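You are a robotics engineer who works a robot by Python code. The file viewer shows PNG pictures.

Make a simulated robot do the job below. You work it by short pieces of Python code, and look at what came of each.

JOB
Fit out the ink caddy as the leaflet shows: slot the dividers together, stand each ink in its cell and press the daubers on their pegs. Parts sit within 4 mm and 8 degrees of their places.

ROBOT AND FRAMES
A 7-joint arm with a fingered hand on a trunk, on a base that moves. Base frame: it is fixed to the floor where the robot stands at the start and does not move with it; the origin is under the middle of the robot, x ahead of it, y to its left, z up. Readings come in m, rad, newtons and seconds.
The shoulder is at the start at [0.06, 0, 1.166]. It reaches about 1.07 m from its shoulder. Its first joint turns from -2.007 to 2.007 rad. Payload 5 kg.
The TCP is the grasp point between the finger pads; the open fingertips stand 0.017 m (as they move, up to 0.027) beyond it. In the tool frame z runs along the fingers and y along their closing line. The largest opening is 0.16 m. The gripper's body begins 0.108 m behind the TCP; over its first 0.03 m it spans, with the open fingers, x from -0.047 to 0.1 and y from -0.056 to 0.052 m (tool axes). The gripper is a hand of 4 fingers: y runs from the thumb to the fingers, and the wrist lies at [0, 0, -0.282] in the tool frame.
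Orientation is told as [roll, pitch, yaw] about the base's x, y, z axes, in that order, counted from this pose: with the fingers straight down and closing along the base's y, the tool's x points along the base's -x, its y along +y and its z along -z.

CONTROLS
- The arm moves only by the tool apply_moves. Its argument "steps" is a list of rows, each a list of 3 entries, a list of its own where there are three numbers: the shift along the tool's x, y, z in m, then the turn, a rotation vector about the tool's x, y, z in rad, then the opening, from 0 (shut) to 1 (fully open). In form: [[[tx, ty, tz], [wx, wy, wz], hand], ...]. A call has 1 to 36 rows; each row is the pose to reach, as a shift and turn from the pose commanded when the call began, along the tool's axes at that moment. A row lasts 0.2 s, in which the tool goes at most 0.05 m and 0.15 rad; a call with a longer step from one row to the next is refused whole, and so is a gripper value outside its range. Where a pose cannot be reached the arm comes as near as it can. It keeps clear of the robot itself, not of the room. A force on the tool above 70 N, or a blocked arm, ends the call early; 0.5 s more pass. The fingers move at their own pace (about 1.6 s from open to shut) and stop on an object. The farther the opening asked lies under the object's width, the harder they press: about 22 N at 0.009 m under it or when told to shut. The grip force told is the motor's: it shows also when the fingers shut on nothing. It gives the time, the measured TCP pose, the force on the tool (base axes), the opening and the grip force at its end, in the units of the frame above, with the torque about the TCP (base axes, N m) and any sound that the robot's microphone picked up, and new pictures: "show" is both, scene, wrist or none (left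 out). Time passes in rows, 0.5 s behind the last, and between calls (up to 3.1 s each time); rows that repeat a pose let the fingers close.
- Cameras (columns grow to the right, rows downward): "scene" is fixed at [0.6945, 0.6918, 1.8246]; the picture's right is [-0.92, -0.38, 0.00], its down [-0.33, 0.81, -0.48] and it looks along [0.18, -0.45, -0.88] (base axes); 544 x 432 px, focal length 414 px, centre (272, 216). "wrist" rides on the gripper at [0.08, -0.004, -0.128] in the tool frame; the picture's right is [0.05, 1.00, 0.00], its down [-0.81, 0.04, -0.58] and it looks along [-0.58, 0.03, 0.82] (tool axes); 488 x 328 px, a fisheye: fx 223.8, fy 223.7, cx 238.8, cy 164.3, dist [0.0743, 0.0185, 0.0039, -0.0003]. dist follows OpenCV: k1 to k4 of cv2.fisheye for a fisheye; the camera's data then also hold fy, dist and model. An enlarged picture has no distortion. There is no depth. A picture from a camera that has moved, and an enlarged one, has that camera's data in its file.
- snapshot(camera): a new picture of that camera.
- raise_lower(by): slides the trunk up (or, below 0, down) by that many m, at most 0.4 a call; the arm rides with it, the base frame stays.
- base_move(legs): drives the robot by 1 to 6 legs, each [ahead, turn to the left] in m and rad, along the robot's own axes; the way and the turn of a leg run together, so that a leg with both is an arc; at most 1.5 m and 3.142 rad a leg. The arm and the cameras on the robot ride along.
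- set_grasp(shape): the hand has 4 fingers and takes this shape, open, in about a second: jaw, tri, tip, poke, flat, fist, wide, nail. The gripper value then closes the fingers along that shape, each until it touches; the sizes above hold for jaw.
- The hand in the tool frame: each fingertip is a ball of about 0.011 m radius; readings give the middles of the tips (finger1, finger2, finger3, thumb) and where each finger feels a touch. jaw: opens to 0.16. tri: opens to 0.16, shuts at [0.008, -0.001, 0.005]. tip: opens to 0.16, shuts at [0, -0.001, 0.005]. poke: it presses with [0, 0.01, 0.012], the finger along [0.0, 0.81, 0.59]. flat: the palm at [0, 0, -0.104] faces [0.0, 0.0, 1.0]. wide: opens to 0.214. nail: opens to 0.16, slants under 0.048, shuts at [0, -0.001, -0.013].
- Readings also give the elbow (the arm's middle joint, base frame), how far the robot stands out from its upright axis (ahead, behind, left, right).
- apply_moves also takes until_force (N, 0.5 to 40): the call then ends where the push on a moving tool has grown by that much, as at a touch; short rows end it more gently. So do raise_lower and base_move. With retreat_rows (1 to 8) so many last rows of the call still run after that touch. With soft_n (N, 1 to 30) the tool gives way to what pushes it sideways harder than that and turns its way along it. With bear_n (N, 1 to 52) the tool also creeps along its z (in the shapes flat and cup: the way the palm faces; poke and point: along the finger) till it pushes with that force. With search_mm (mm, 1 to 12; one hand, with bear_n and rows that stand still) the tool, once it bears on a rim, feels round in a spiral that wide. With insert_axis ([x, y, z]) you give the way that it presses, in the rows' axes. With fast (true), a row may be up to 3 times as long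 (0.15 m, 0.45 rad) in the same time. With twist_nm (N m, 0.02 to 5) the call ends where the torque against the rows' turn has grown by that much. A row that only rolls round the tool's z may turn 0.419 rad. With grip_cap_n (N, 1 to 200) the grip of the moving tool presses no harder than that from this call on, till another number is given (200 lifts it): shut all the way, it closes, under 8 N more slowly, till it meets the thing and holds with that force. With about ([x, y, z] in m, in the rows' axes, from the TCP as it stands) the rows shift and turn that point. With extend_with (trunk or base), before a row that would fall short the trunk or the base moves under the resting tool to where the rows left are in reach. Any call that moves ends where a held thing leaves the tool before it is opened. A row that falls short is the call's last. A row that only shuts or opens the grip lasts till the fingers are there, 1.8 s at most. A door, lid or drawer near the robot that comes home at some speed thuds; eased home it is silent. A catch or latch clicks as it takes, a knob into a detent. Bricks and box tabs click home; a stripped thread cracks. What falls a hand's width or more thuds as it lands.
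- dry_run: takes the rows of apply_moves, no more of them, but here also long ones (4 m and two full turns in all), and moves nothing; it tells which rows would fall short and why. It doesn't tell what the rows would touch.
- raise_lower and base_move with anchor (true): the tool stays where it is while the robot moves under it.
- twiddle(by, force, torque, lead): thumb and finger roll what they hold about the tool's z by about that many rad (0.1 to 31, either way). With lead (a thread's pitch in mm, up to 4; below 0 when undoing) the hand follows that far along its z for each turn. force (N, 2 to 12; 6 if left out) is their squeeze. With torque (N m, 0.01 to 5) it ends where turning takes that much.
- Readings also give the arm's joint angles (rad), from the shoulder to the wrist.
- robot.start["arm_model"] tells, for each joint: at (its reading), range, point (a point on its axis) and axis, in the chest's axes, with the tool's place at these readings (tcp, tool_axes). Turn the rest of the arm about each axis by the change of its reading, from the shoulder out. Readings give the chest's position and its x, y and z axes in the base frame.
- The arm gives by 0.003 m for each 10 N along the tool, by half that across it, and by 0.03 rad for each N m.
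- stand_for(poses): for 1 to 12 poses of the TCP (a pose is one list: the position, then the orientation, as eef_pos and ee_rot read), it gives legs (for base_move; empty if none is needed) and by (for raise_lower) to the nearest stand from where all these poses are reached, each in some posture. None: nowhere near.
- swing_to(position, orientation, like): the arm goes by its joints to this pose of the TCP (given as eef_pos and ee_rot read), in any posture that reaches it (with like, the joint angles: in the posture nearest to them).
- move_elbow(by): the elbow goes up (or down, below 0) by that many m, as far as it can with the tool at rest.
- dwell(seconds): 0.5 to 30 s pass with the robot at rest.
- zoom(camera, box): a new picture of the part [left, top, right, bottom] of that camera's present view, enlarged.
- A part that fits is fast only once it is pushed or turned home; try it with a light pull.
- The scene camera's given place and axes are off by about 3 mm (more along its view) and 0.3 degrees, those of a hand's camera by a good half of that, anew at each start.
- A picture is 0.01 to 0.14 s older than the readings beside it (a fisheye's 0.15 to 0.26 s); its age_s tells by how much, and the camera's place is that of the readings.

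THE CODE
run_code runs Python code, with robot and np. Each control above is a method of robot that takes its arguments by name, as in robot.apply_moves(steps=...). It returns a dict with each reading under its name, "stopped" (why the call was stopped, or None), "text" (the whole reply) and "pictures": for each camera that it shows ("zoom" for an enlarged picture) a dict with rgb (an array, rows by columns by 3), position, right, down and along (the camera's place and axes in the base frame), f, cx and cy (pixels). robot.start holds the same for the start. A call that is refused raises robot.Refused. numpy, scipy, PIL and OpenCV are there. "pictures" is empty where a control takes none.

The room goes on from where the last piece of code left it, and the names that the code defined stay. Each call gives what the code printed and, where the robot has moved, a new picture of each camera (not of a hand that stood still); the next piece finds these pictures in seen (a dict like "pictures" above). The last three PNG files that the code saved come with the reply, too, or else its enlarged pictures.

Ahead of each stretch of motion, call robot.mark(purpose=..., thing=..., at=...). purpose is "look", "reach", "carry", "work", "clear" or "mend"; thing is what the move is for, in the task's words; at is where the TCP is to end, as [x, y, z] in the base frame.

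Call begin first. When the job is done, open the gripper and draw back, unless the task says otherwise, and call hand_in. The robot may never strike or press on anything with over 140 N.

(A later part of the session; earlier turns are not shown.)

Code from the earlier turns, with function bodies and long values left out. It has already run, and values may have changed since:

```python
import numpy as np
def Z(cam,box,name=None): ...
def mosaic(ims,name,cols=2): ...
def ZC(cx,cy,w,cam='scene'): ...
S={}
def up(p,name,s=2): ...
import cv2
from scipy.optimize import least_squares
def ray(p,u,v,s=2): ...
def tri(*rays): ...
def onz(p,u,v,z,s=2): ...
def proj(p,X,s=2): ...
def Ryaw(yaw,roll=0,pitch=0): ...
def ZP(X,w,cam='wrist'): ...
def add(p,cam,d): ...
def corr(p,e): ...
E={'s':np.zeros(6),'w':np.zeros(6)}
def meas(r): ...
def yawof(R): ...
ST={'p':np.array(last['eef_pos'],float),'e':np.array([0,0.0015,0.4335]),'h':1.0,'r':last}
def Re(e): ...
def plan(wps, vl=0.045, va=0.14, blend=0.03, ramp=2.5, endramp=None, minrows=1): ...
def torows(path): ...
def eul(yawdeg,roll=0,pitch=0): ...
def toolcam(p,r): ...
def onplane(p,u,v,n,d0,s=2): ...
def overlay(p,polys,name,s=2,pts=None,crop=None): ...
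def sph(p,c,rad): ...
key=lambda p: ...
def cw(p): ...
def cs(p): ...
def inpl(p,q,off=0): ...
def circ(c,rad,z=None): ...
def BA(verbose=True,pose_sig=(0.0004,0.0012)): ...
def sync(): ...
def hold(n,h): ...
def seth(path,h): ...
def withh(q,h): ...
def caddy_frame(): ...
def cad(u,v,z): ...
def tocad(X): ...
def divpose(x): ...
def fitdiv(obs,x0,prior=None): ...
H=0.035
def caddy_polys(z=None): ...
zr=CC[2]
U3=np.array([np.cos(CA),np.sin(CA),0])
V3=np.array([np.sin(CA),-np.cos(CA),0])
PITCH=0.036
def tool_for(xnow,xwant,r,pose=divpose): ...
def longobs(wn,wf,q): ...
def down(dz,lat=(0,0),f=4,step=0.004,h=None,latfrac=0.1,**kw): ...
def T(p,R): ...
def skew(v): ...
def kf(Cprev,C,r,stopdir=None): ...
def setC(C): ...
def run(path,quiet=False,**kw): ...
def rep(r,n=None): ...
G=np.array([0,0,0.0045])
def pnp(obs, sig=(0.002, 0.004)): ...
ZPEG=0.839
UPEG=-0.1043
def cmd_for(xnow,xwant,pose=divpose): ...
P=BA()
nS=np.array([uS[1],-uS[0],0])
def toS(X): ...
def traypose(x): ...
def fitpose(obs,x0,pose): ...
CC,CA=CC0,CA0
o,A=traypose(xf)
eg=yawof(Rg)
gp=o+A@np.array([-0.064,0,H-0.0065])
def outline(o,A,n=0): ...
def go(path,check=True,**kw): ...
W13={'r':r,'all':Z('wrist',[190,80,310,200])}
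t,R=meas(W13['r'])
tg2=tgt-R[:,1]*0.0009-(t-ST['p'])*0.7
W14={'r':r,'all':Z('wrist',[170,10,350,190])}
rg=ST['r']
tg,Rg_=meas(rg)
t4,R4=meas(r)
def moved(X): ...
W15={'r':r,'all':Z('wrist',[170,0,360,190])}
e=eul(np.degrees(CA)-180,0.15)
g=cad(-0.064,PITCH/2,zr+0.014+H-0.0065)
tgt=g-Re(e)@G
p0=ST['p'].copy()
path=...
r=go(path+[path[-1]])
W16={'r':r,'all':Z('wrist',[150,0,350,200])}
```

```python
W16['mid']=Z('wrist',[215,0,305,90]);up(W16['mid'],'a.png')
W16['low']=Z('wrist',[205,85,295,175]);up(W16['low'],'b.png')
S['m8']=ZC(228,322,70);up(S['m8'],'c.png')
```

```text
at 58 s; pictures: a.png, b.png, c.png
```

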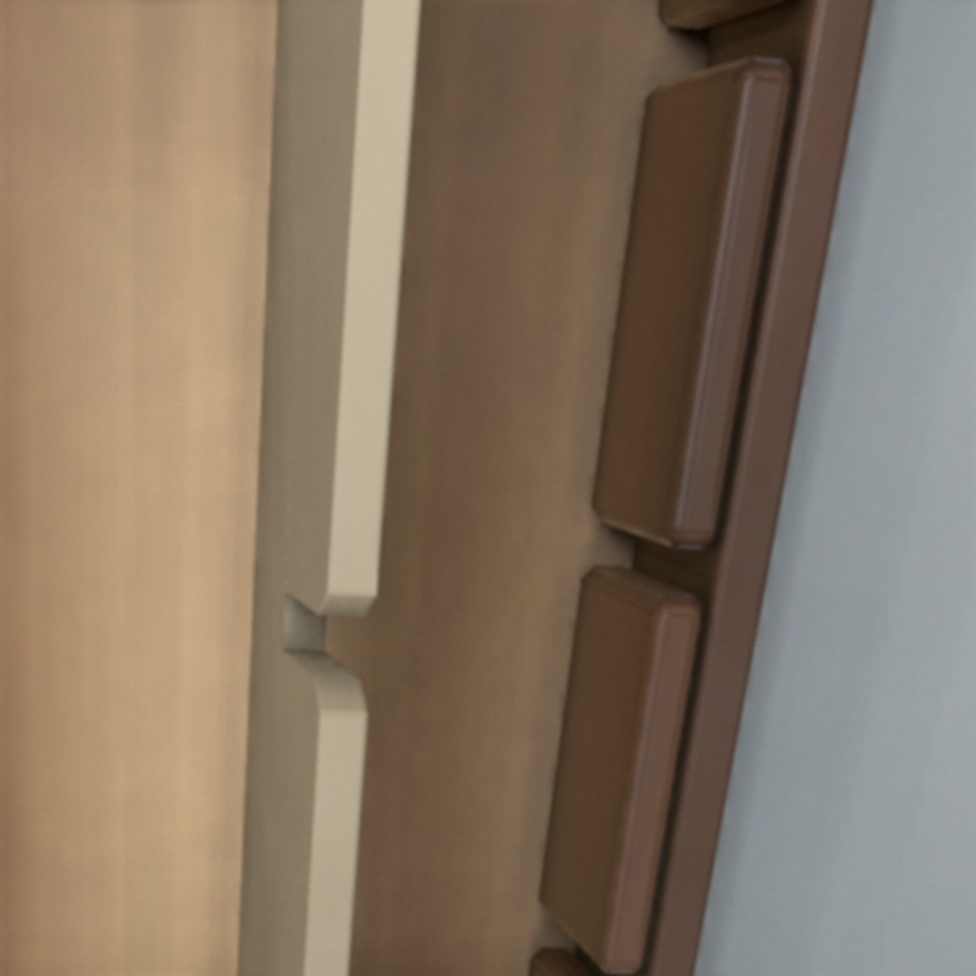

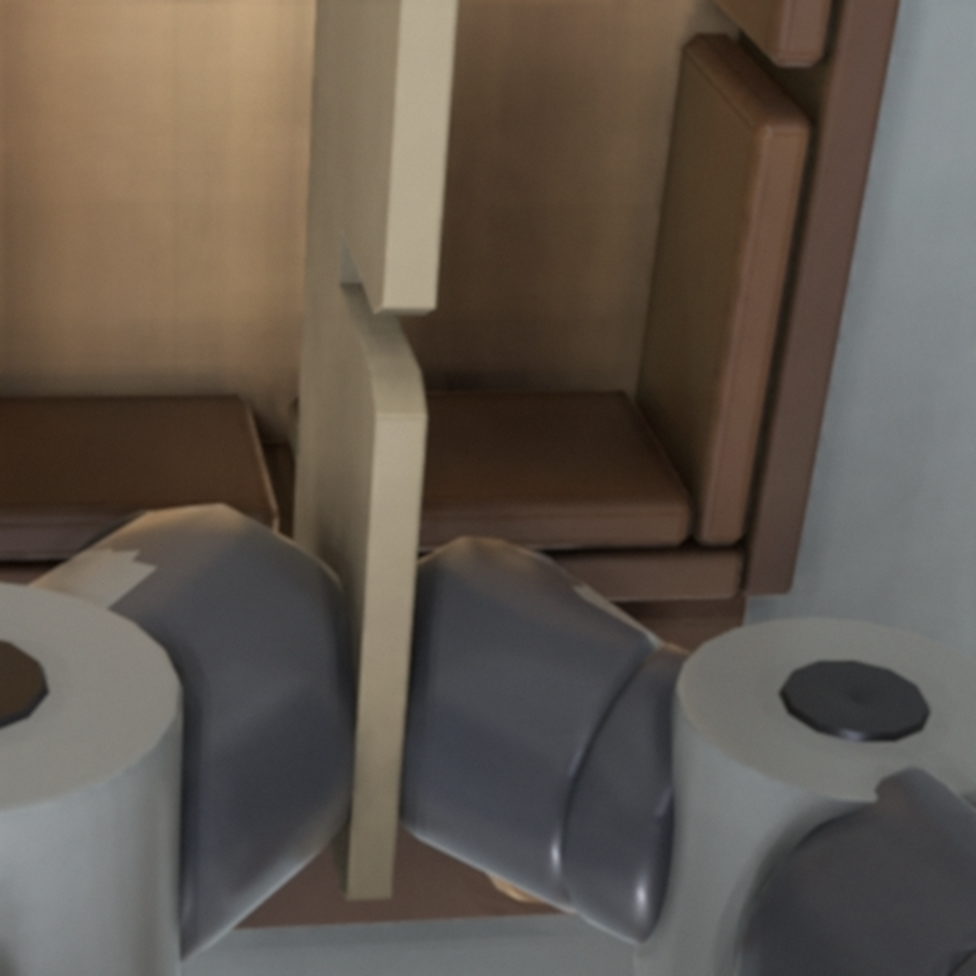

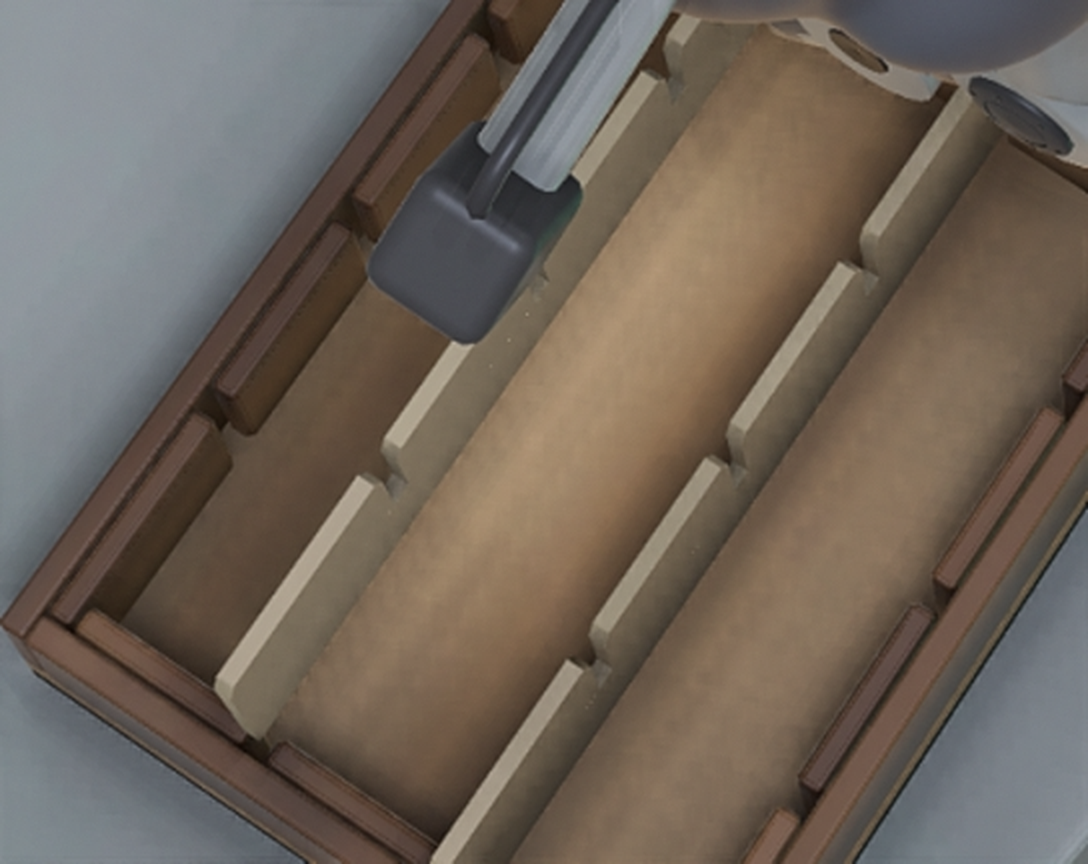

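```python
def pnp(obs,sig=(0.002,0.004),base='w'):
    e0=E[base]
    def res(e):
        out=[]
        for p,m,uv,s in obs:
            q=corr(p,e0+e)
            if len(m)==3: out.append((proj(q,cad(*m))[0]-uv)/s)
            else:
                d=np.zeros(3);d[m[3]]=0.005
                a,b=proj(q,np.array([cad(*(np.array(m[:3])-d)),cad(*(np.array(m[:3])+d))]));t=(b-a)/np.linalg.norm(b-a);w=np.array(uv)-a
                out.append([(w[0]*t[1]-w[1]*t[0])/s])
        return np.concatenate(out+[e/([sig[0]]*3+[sig[1]]*3)])
    s=least_squares(res,np.zeros(6),x_scale=1e-3);print('pnp',np.round(s.x*1e3,1),'res',np.round(s.fun[:-6],1));return e0+s.x
zp=zr-0.0003;c1,c2=S['cad1'],S['cad2']
ESC=pnp([(c2,(.073,.018,zp),(354.5,542),2),(c2,(.073,-.018,zp),(549,674),2),(c2,(.036,.0548,zp),(306,206.5),2),(c2,(.036,-.0548,zp),(892.5,599.5),2),(c2,(0,-.0548,zp),(1025.5,396.5),2),(c1,(-.073,.018,zp),(470,455),2),(c1,(-.073,-.018,zp),(656.5,575.5),2),(c1,(-.036,.0548,zp),(145,525),2),
(c1,(UPEG,-.042,ZPEG),(887,480),3),(c1,(UPEG,0,ZPEG),(667,345),3),(c1,(UPEG,.042,ZPEG),(454,211),3),(S['m7'],(.073,.018,zp),(303,435),3)],sig=(0.003,0.003),base='s')
def sc_(p): return corr(p,ESC)
al,mi,lo=W16['all'],W16['mid'],W16['low']
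e16=pnp([(al,(-.0806,-.0621,zr),(20,729),2),(lo,(-.0806,.0621,zr),(793,594),3),(lo,(-.0757,.04,zr,1),(620,548),3),(lo,(-.0806,.04,zr,1),(660,599),4),(lo,(-.0341,.0548,zp),(800,64),4),(lo,(-.0381,.0548,zp),(785,125),4),(mi,(.0021,.0548,zp),(694,546),4),(mi,(-.0021,.0548,zp),(680,603),4),(mi,(.0339,.0548,zp),(770,63),4),(mi,(0,.0621,zr,0),(790,470),3),(mi,(.03,.0621,zr,0),(864,50),3),(lo,(-.073,.0159,zp),(278,527),5)])
mi_,lo_,al_=corr(mi,e16),corr(lo,e16),corr(al,e16);m7,m8=sc_(S['m7']),sc_(S['m8'])
obs=[(lo_,(-.0737,0,H),(369,899),2),(lo_,(-.0392,0,H),(401,413),3),(lo_,(-.0326,0,H),(410,307),3),(mi_,(.0033,0,H),(353,597),3),(mi_,(-.0033,0,H),(343,711),3),(al_,(.0326,0,H),(483,20),3),(mi_,(-.0018,0,.0175),(304,651),4),(lo_,(-.0378,0,.0175),(351,285),5),
(m7,(.0737,0,H),(251,348),3),(m7,(.0752,0,0),(291,423),3),(m7,(.0392,0,H),(450,63),3),(m8,(-.0326,0,H),(652,76),3)]
xd=fitpose(obs,[0,0.018,0.845,0,0,0],divpose)
o,A=divpose(xd);print([tocad(o+A@np.array(m)) for m in[(.0752,0,0),(-.0752,0,0)]])
print('first div',tocad(onz(m7,549,604,0.8455)),tocad(onz(m7,739,327,0.8455)))
overlay(al_,[outline(o,A,-.0015)]+caddy_polys(zr),'a.png');overlay(m7,[outline(o,A,-.0015)]+caddy_polys(zr),'b.png')
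```

```text
pnp [-0.1 -0.6  0.6 -0.4  0.5  1.9] res [-0.   0.3 -0.3  0.9  0.6 -0.7 -0.  -0.6  0.5 -1.2 -0.9  0.9 -0.4 -0.3  0.3 -0.1  1.   0.7  0.8  0.2 -0.2  0.3 -0.9 -0.1]
pnp [-1.1 -0.9  0.8  0.1  2.2 -2.8] res [ 2.2  0.2 -1.1  0.8  1.1  0.2 -1.   0.4  0.7 -1.9 -0.6 -0.4  0.6 -0.7 -0.  -0.4 -0.7  0.6 -0.1  0.3]
fit [-0.0014  0.0162  0.8475 -0.0037 -0.0061  0.0295] sd [0.0002 0.0003 0.0004 0.0022 0.0085 0.0059] 
res [-0.7  0.1  0.2  0.2 -0.3 -0.8  0.1 -1.3  0.7  0.5  0.4 -0.1 -0.4 -0.3  1.7  0.1  0.8 -0.8  0.6  0.2  0.8 -0.5  0.3 -0.9]
[array([0.0737, 0.0165, 0.8453]), array([-0.0766,  0.0159,  0.8497])]
first div [ 0.0741 -0.0174  0.8455] [ 0.0399 -0.0176  0.8455]
at 58 s; pictures: a.png, b.png
```

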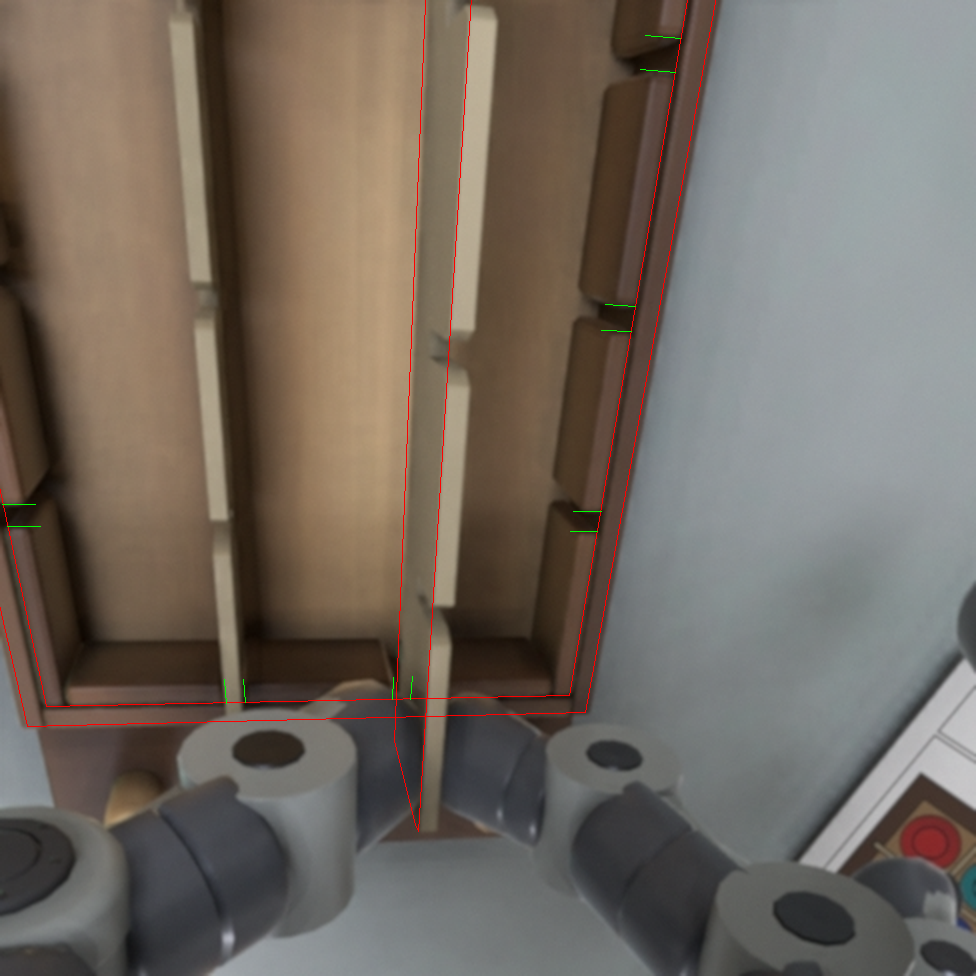

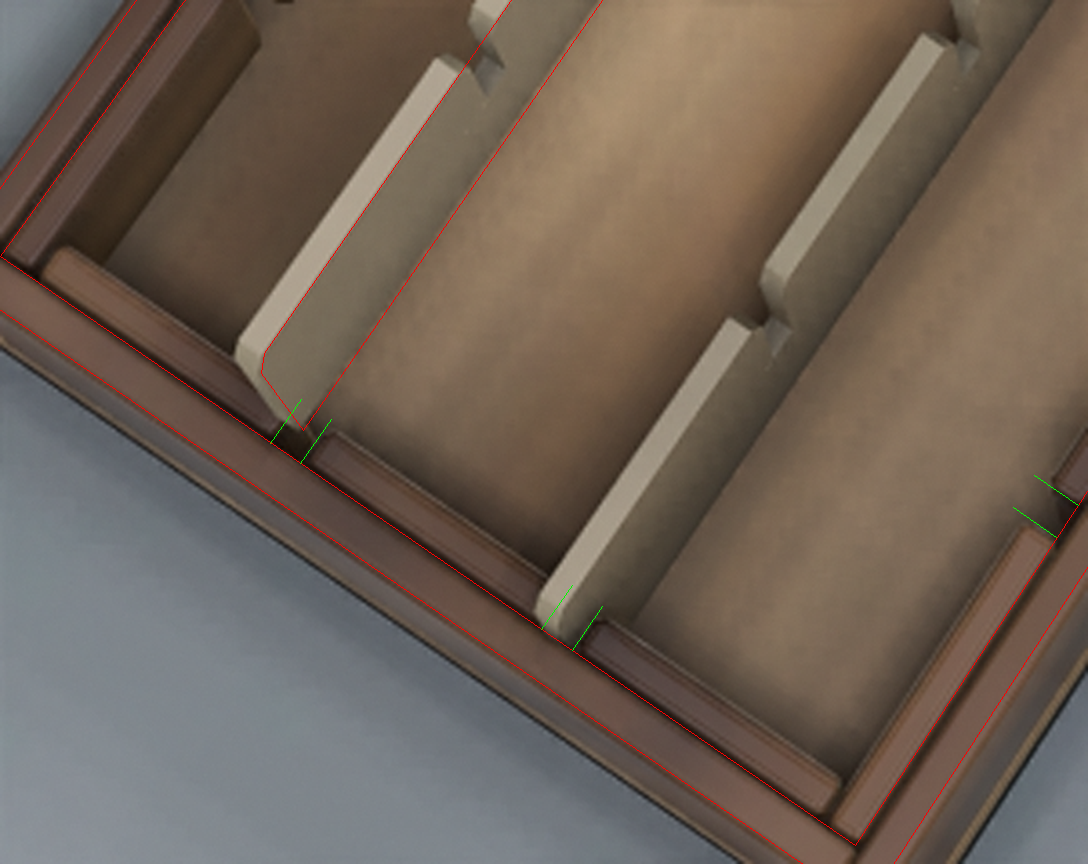

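```python
t2,e2=cmd_for(xd,[0,0.018,zr+0.0045,0,0,0.018]);print(t2-ST['p'],e2-ST['e'])
path=plan([(t2,e2,0)],vl=0.004,va=0.03,ramp=1.5,minrows=3)
r=run(path+[path[-1]])
W17={'r':r,'mid':Z('wrist',[215,0,305,90]),'low':Z('wrist',[205,85,295,175]),'all':Z('wrist',[150,0,350,200])}
up(W17['mid'],'a.png');up(W17['low'],'b.png')
S['m9']=ZC(221,342,50);up(S['m9'],'c.png')
```

```text
[ 0.0024  0.0006 -0.0101] [-0.0062  0.0115  0.0037]
t=59.1 rows=5 pos=[0.886, 0.4195, 0.8703] rot=[0.145, 0.015, -1.749] err_mm=[0.7 0.5 0. ] derot=[ 0.001  0.004 -0.001] F=[0.1, 0.0, -0.6] T=[0.0, -0.02, 0.03] w=0.0 ff=22.4 stop=
   | touch: [-, [0.0003, 0.0013, 0.0055], -, [0.0004, -0.0018, 0.004]]
at 59 s; pictures: scene, wrist, a.png, b.png, c.png
```

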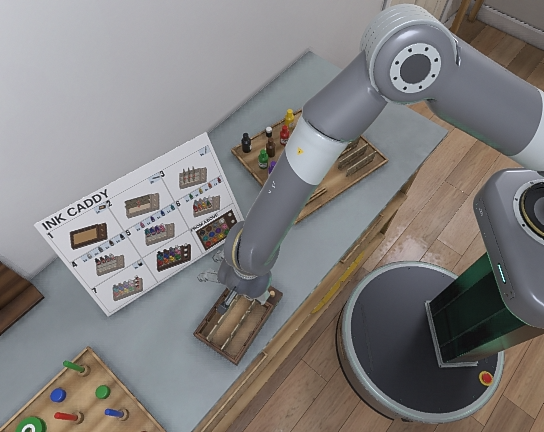

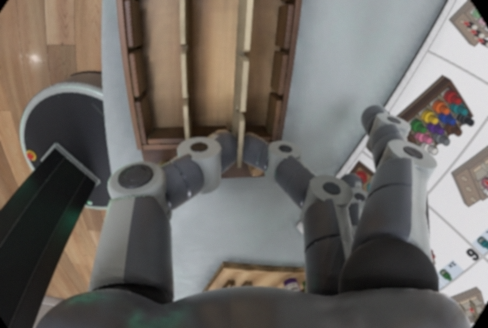

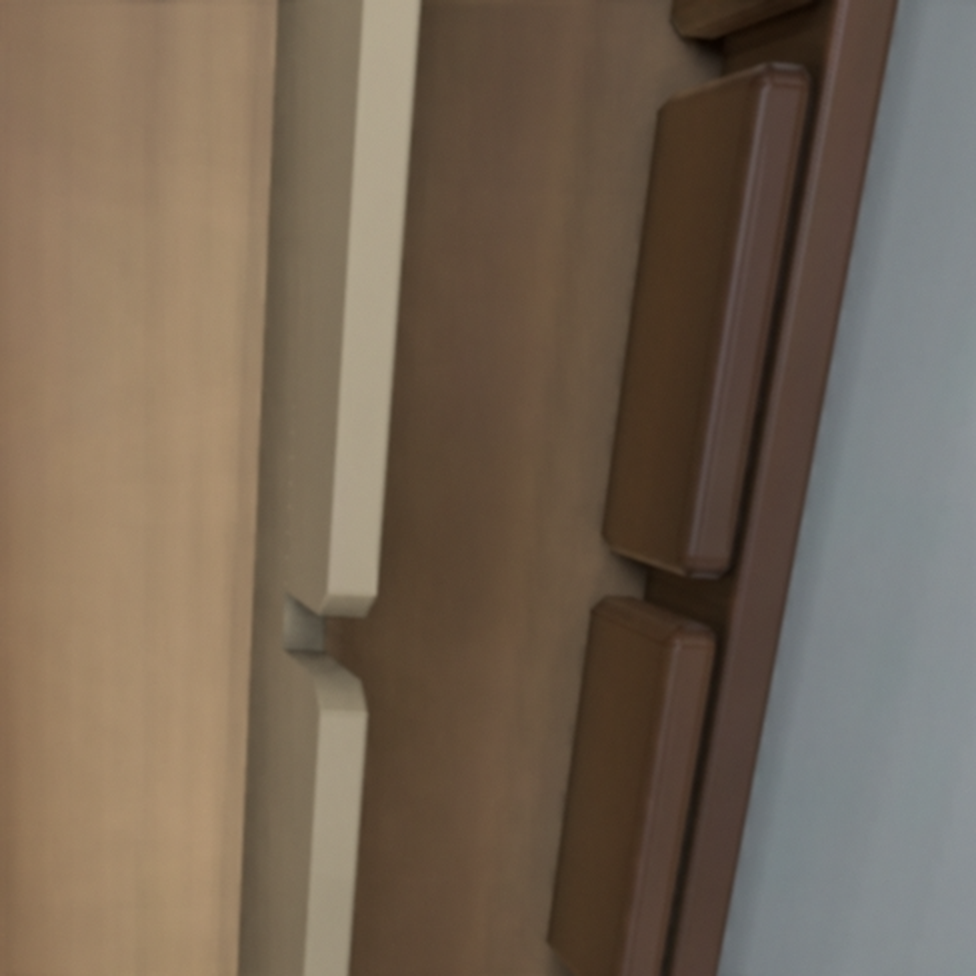

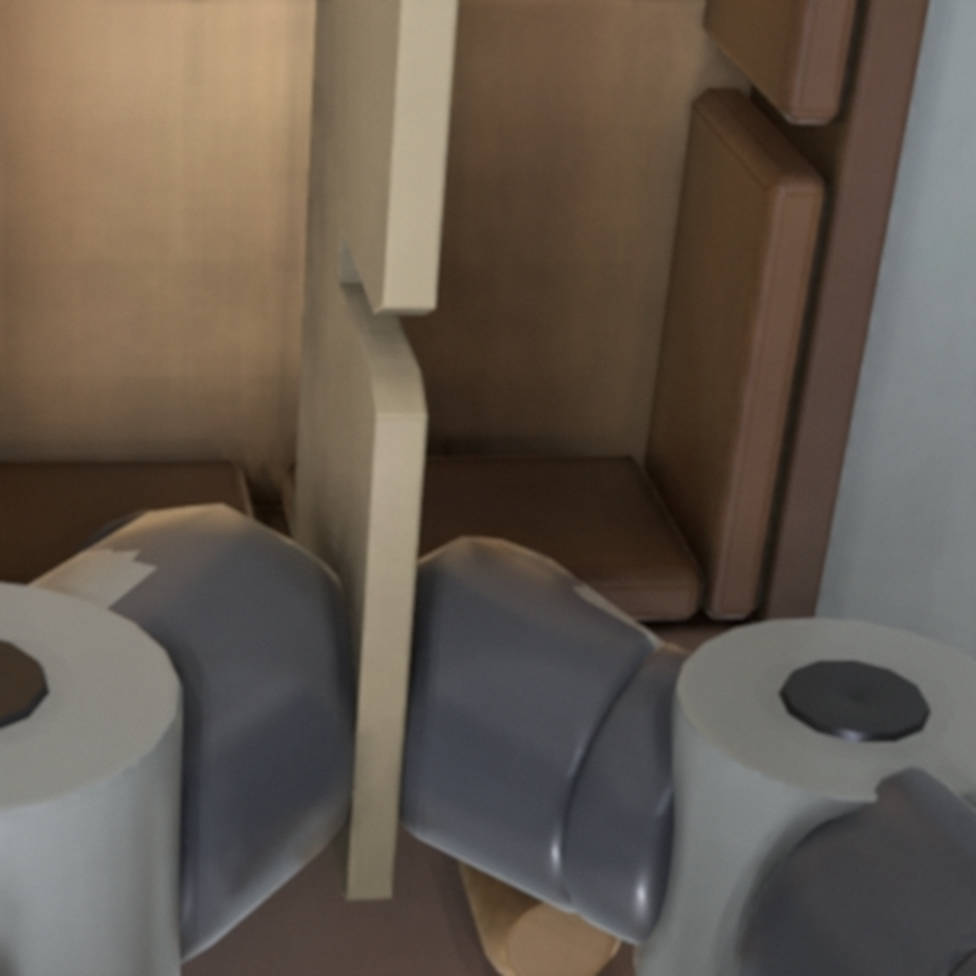

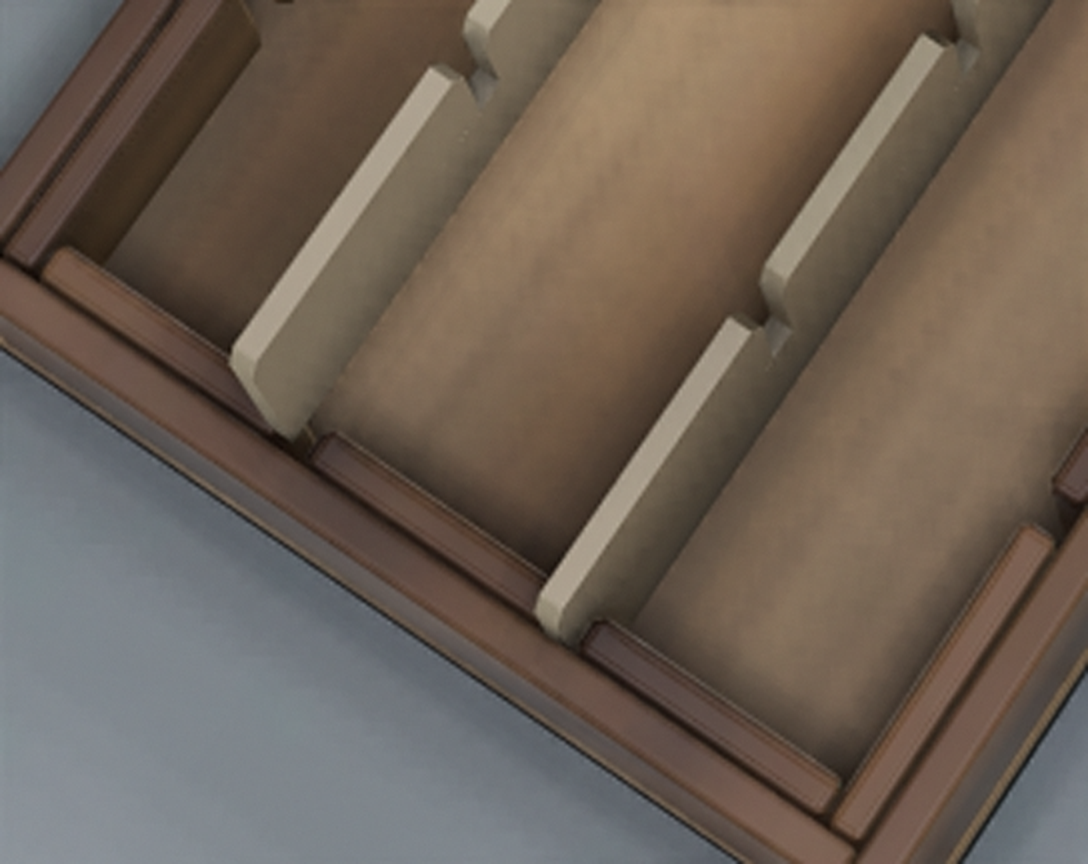

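```python
def track(pref,pnew,X,half=0.004,search=0.004,res=0.0001):
    # finds where the caddy point X (horizontal patch round it) of picture pref lies in pnew
    def ortho(p,h):
        n=int(round(h/res));g=np.arange(-n,n+1)*res;a,b=np.meshgrid(g,g)
        W=X+a.reshape(-1,1)*U3+b.reshape(-1,1)*V3;uv=proj(p,W,1)-0.5
        g_=cv2.cvtColor(p['rgb'],cv2.COLOR_RGB2GRAY).astype(np.float32)
        return cv2.remap(g_,uv[:,0].reshape(a.shape).astype(np.float32),uv[:,1].reshape(a.shape).astype(np.float32),cv2.INTER_LINEAR,borderMode=cv2.BORDER_REPLICATE)
    Tm=ortho(pref,half);I=ortho(pnew,half+search);m=cv2.matchTemplate(I,Tm,cv2.TM_CCOEFF_NORMED);j,i=np.unravel_index(m.argmax(),m.shape);k=(m.shape[0]-1)/2
    return proj(pnew,X+(i-k)*res*U3+(j-k)*res*V3)[0],float(m.max())
al,mi,lo=W17['all'],W17['mid'],W17['low']
ob=[]
for m in [(-.079,-.059,zr),(-.036,-.055,zr),(-.036,.056,zr),(0,.056,zr),(.034,.056,zr),(0,-.0178,.8455),(-.036,-.0178,.8455)]:
    uv,sc=track(al_,corr(al,e16),cad(*m));print(m,uv,round(sc,2))
    if sc>0.85: ob.append((al,m,uv,1.5))
ob+=[(lo,(-.0341,.0548,zp),(813,122),4),(lo,(-.0381,.0548,zp),(799,183),4),(mi,(.0021,.0548,zp),(708,574),4),(mi,(-.0021,.0548,zp),(696,637),4),(mi,(.0339,.0548,zp),(788,68),4),(lo,(-.073,.0548,zp,1),(650,618),8)][:5]
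e17=pnp(ob)
mi_,lo_,al2=corr(mi,e17),corr(lo,e17),corr(al,e17);m9=sc_(S['m9'])
obs=[(lo_,(-.0737,0,H),(369,899),2),(lo_,(-.0392,0,H),(401,413),3),(lo_,(-.0326,0,H),(410,307),3),(mi_,(.0033,0,H),(353,597),3),(mi_,(-.0033,0,H),(343,711),3),(al2,(.0326,0,H),(483,20),3),(mi_,(-.0018,0,.0175),(304,651),4),(lo_,(-.0378,0,.0175),(351,285),5),
(m9,(.0737,0,H),(244,355),3),(m9,(.0752,0,0),(282,434),3),(m9,(.0392,0,H),(443,72),3)]
xd=fitpose(obs,xd,divpose)
o,A=divpose(xd);print([tocad(o+A@np.array(m)) for m in[(.0752,0,0),(-.0752,0,0)]])
```

```text
(-0.079, -0.059, np.float64(0.8336427336284464)) [ 19.8128 751.9496] 0.95
(-0.036, -0.055, np.float64(0.8336427336284464)) [ -3.4775 534.2065] 0.71
(-0.036, 0.056, np.float64(0.8336427336284464)) [602.242  545.1043] 0.99
(0, 0.056, np.float64(0.8336427336284464)) [637.5378 333.7471] 0.99
(0.034, 0.056, np.float64(0.8336427336284464)) [680.7211  74.9299] 1.0
(0, -0.0178, 0.8455) [186.7461 321.4441] 0.98
(-0.036, -0.0178, 0.8455) [207.5516 562.4638] 0.99
pnp [-0.3  0.2  0.5  0.4  0.3 -0.8] res [-0.1 -0.1  0.2 -0.   0.1  0.4  0.1  0.4 -0.2  0.3 -0.2  0.2 -0.5  0.7  0.8 -1.1 -0.5  0.   0.2 -1.2  0.1  0. ]
fit [-0.0005  0.0184  0.8377 -0.003   0.0029  0.0138] sd [0.0002 0.0003 0.0005 0.0021 0.0086 0.006 ] 
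res [-0.5  0.   0.1  0.5 -0.4 -0.4 -0.2 -0.6  0.4  1.2  0.2  0.7 -0.3  0.2  1.9  0.3 -0.3  0.  -0.   1.4 -0.7  0.8]
[array([0.0747, 0.0186, 0.8367]), array([-0.0757,  0.0182,  0.8388])]
at 59 s; pictures: none, as the robot has not moved
```

```python
z0=ST['r']['eef_pos'][2]
r=down(0.010,(0.0005,-0.0004),f=3,step=0.003,latfrac=0.25);print(z0-r['eef_pos'][2],r['fingertips'])
S['m10']=ZC(221,342,50);up(S['m10'],'a.png')
W18={'r':r,'all':Z('wrist',[150,0,350,200])};up(W18['all'],'b.png')
```

```text
t=60.3 rows=4 pos=[0.8851, 0.419, 0.8611] rot=[0.145, 0.015, -1.749] err_mm=[-0.2 -0.6  0.7] derot=[ 0.001  0.004 -0.001] F=[-1.0, -1.3, 0.5] T=[-0.02, 0.04, 0.05] w=0.0 ff=22.0 stop=
   | touch: [-, [-0.0005, 0.0011, 0.0051], -, [0.0, -0.0018, 0.0043]]
0.009199999999999986 [[0.0304, 0.0948, 0.0051], [0.0008, 0.0086, 0.0057], [-0.0296, 0.095, 0.005], [-0.0004, -0.0111, 0.0033]]
at 60 s; pictures: scene, wrist, a.png, b.png
```

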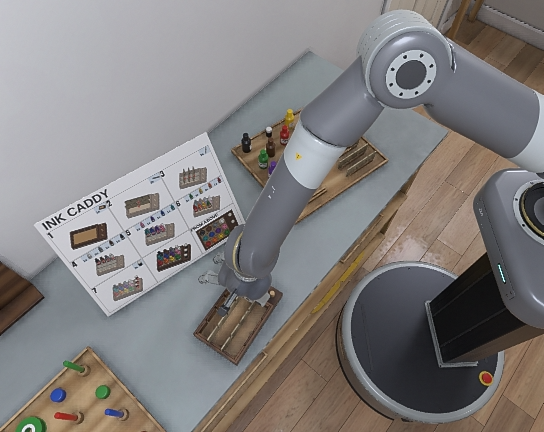

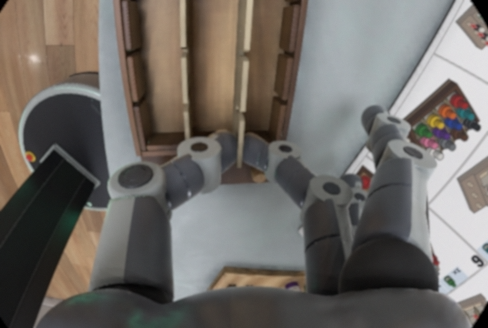

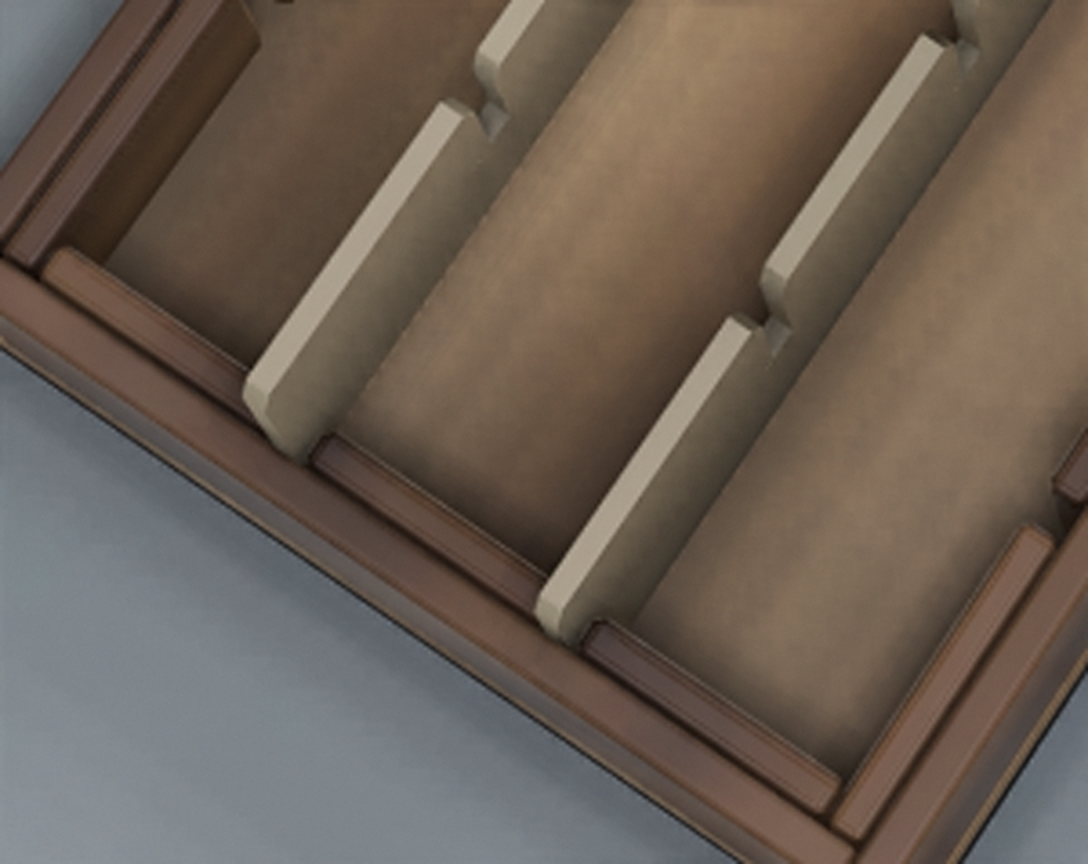

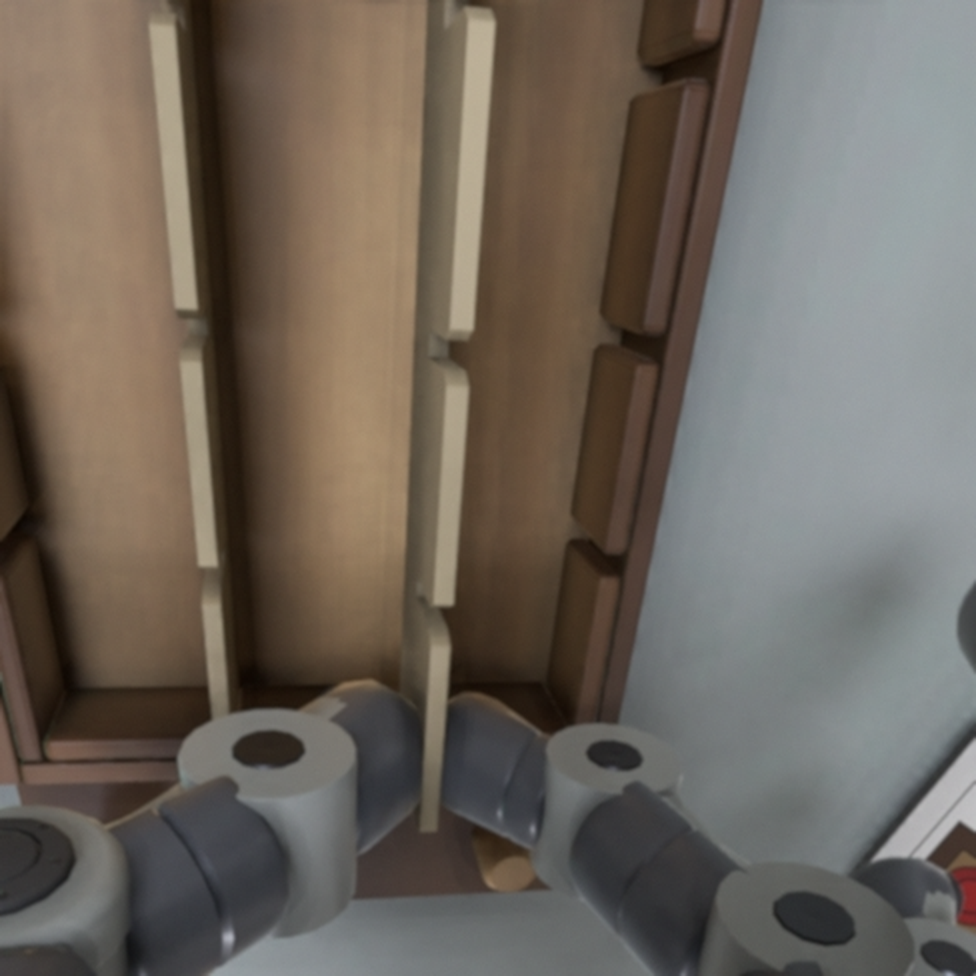

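```python
z0=ST['r']['eef_pos'][2]
r=down(0.0145,(0,0),f=3,step=0.004);print(z0-r['eef_pos'][2],r['fingertips'])
robot.mark(purpose='clear',thing='second long divider',at=(ST['p']+[0,0,0.05]).tolist())
q=np.r_[ST['p']+0.0005*V3+[0,0,0.001],ST['e'],0.075]
r=run([q,withh(q,0.075),q]);print(r['fingertips'])
S['m11']=ZC(225,330,80);up(S['m11'],'a.png')
W19={'r':r,'all':Z('wrist',[150,0,350,200])};up(W19['all'],'b.png')
```

```text
t=61.6 rows=4 pos=[0.8841, 0.418, 0.8522] rot=[0.145, 0.021, -1.752] err_mm=[-1.1 -1.5  0. ] derot=[ 0.001  0.009 -0.004] F=[-0.6, -2.7, -0.7] T=[0.15, -0.02, -0.03] w=0.0 ff=21.8 stop=stopped in row 4: the force on the tool changed by as much as was aske
   | touch: [-, [-0.0003, 0.0019, 0.0051], -, [-0.0016, -0.0033, 0.0067]]
0.008900000000000019 [[0.0304, 0.0948, 0.0051], [0.0008, 0.0086, 0.0057], [-0.0296, 0.095, 0.005], [-0.0004, -0.0111, 0.0033]]
t=62.6 rows=3 pos=[0.8848, 0.4196, 0.8545] rot=[0.146, 0.016, -1.749] err_mm=[-0.8  0.4  1.3] derot=[ 0.002  0.004 -0.001] F=[1.3, 0.0, 0.3] T=[-0.02, 0.02, 0.0] w=0.0134 ff=0.0 stop=
   | mean force: [-0.28, -0.77, 0.3]
[[0.03, 0.1093, -0.0025], [-0.0004, 0.0163, 0.0055], [-0.0304, 0.1094, -0.0041], [0.0001, -0.0175, 0.0043]]
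at 63 s; pictures: scene, wrist, a.png, b.png
```

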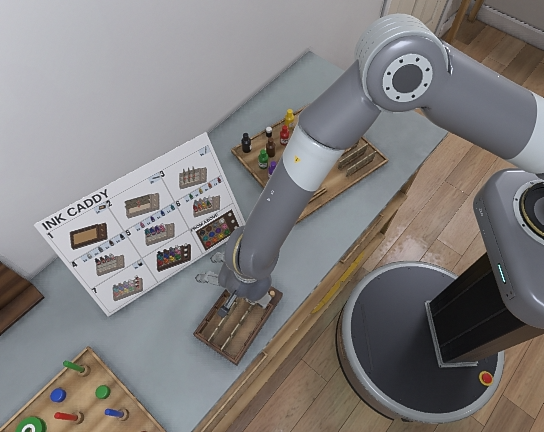

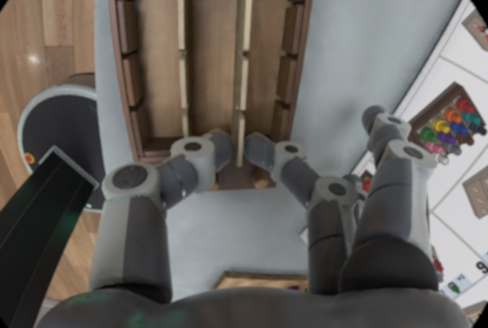

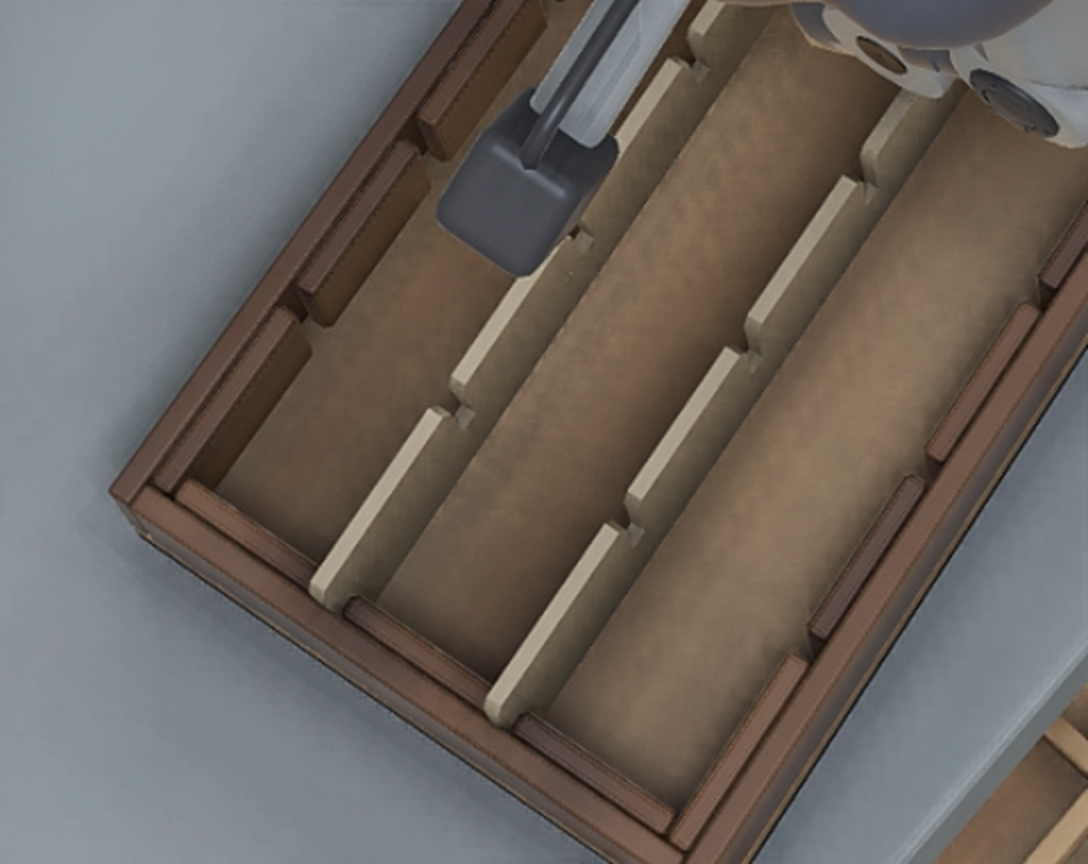

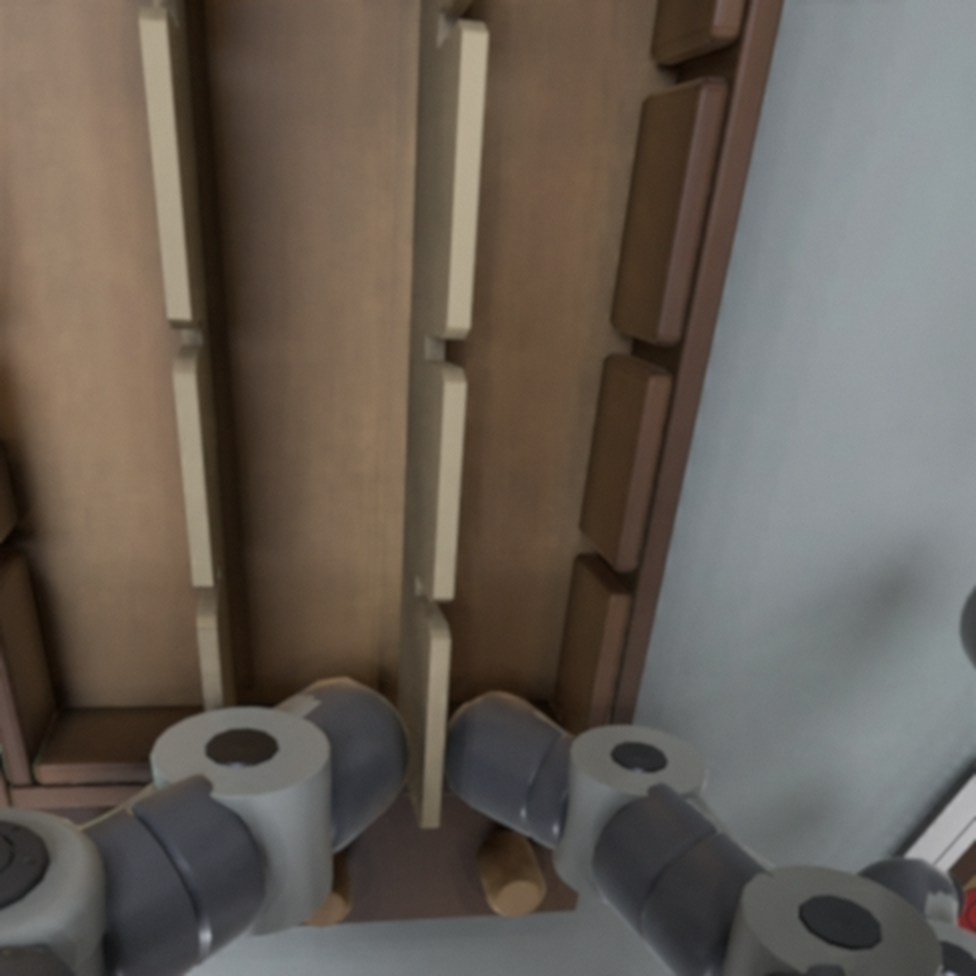

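```python
path=plan([(ST['p']+[0,0,0.019]+0.004*U3,ST['e'],0.075)],vl=0.008,ramp=1.5)
r=run(path)
W20={'r':r,'all':Z('wrist',[150,0,350,200])};up(W20['all'],'b.png')
S['m12']=ZC(225,330,80);up(S['m12'],'a.png')
```

```text
t=63.7 rows=4 pos=[0.8876, 0.4244, 0.8715] rot=[0.146, 0.014, -1.749] err_mm=[ 1.4  1.2 -1.4] derot=[ 0.002  0.002 -0.001] F=[0.4, -0.7, 0.4] T=[0.01, -0.02, -0.01] w=0.0131 ff=0.0 stop=
at 64 s; pictures: scene, wrist, b.png, a.png
```

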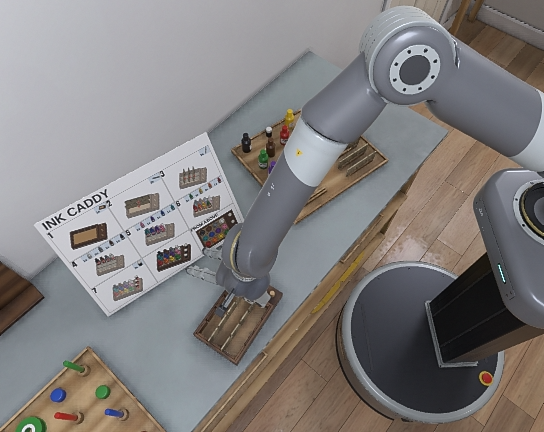

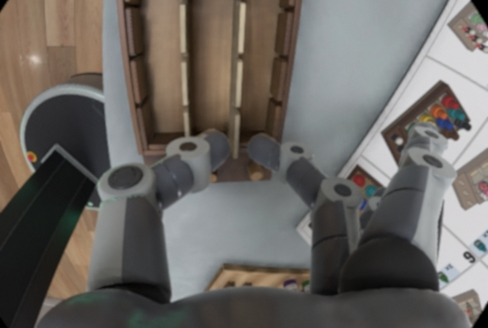

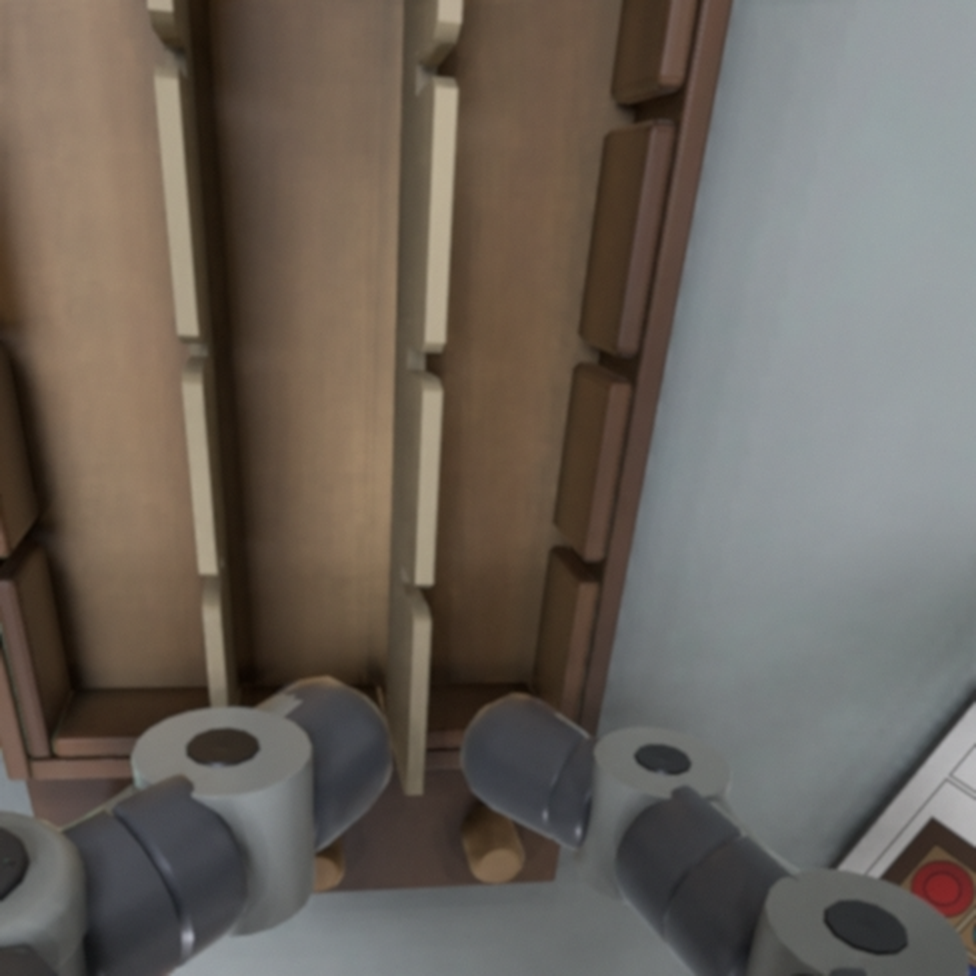

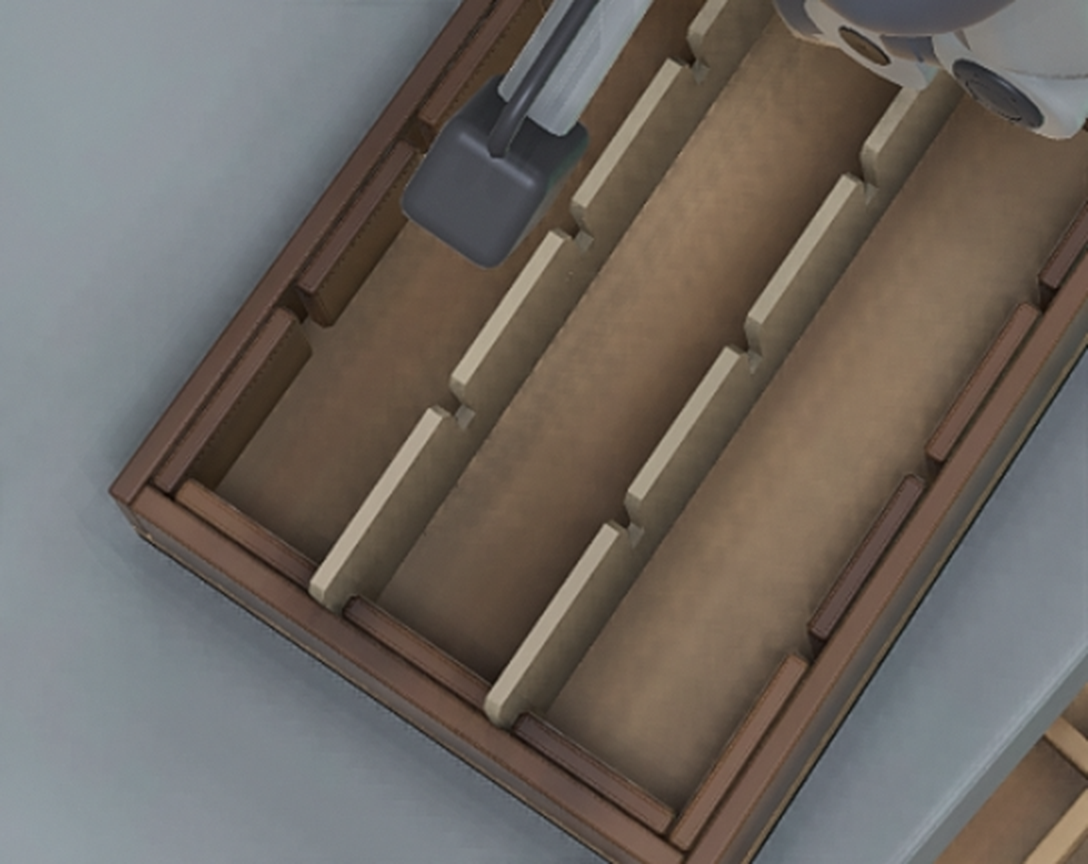

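```python
p=cw(W20['all']);print(tocad(onplane(p,413,795,U3,U3@CC-0.0722)),tocad(np.array(r['eef_pos'])))
robot.mark(purpose='work',thing='second long divider',at=(ST['p']-[0,0,0.016]).tolist())
r=run(hold(2,0));print(r['fingertips'])
z0=r['eef_pos'][2]
r=down(0.018,(0,-0.0005),f=7,step=0.003);print(z0-r['eef_pos'][2],r['fingertips'])
W21={'r':r,'all':Z('wrist',[150,0,350,200])};up(W21['all'],'b.png')
S['m13']=ZC(225,330,80);up(S['m13'],'a.png')
```

```text
[-0.0722  0.0193  0.8603] [-0.057   0.0199  0.8715]
t=65.0 rows=2 pos=[0.8876, 0.4245, 0.8713] rot=[0.146, 0.014, -1.749] err_mm=[ 1.2  1.1 -1.1] derot=[ 0.001  0.002 -0.001] F=[-0.3, 0.2, -0.7] T=[-0.06, 0.01, 0.01] w=0.0001 ff=21.7 stop=
   | mean force: [0.14, 0.06, -0.24]
[[0.03, 0.1187, -0.0101], [0.0004, 0.0068, 0.0064], [-0.0305, 0.1172, -0.008], [-0.0002, -0.0099, 0.0029]]
t=66.9 rows=6 pos=[0.8854, 0.4231, 0.8599] rot=[0.146, 0.014, -1.749] err_mm=[-0.7 -0.5  0. ] derot=[ 0.001  0.002 -0.001] F=[-0.4, 0.6, 2.8] T=[-0.02, -0.04, 0.02] w=0.0001 ff=4.9 stop=stopped in row 6: the force on the tool changed by as much as was aske
0.011399999999999966 [[0.03, 0.107, -0.0027], [0.0004, 0.0068, 0.0064], [-0.0295, 0.1061, -0.0012], [-0.0002, -0.0099, 0.0029]]
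at 67 s; pictures: scene, wrist, b.png, a.png
```

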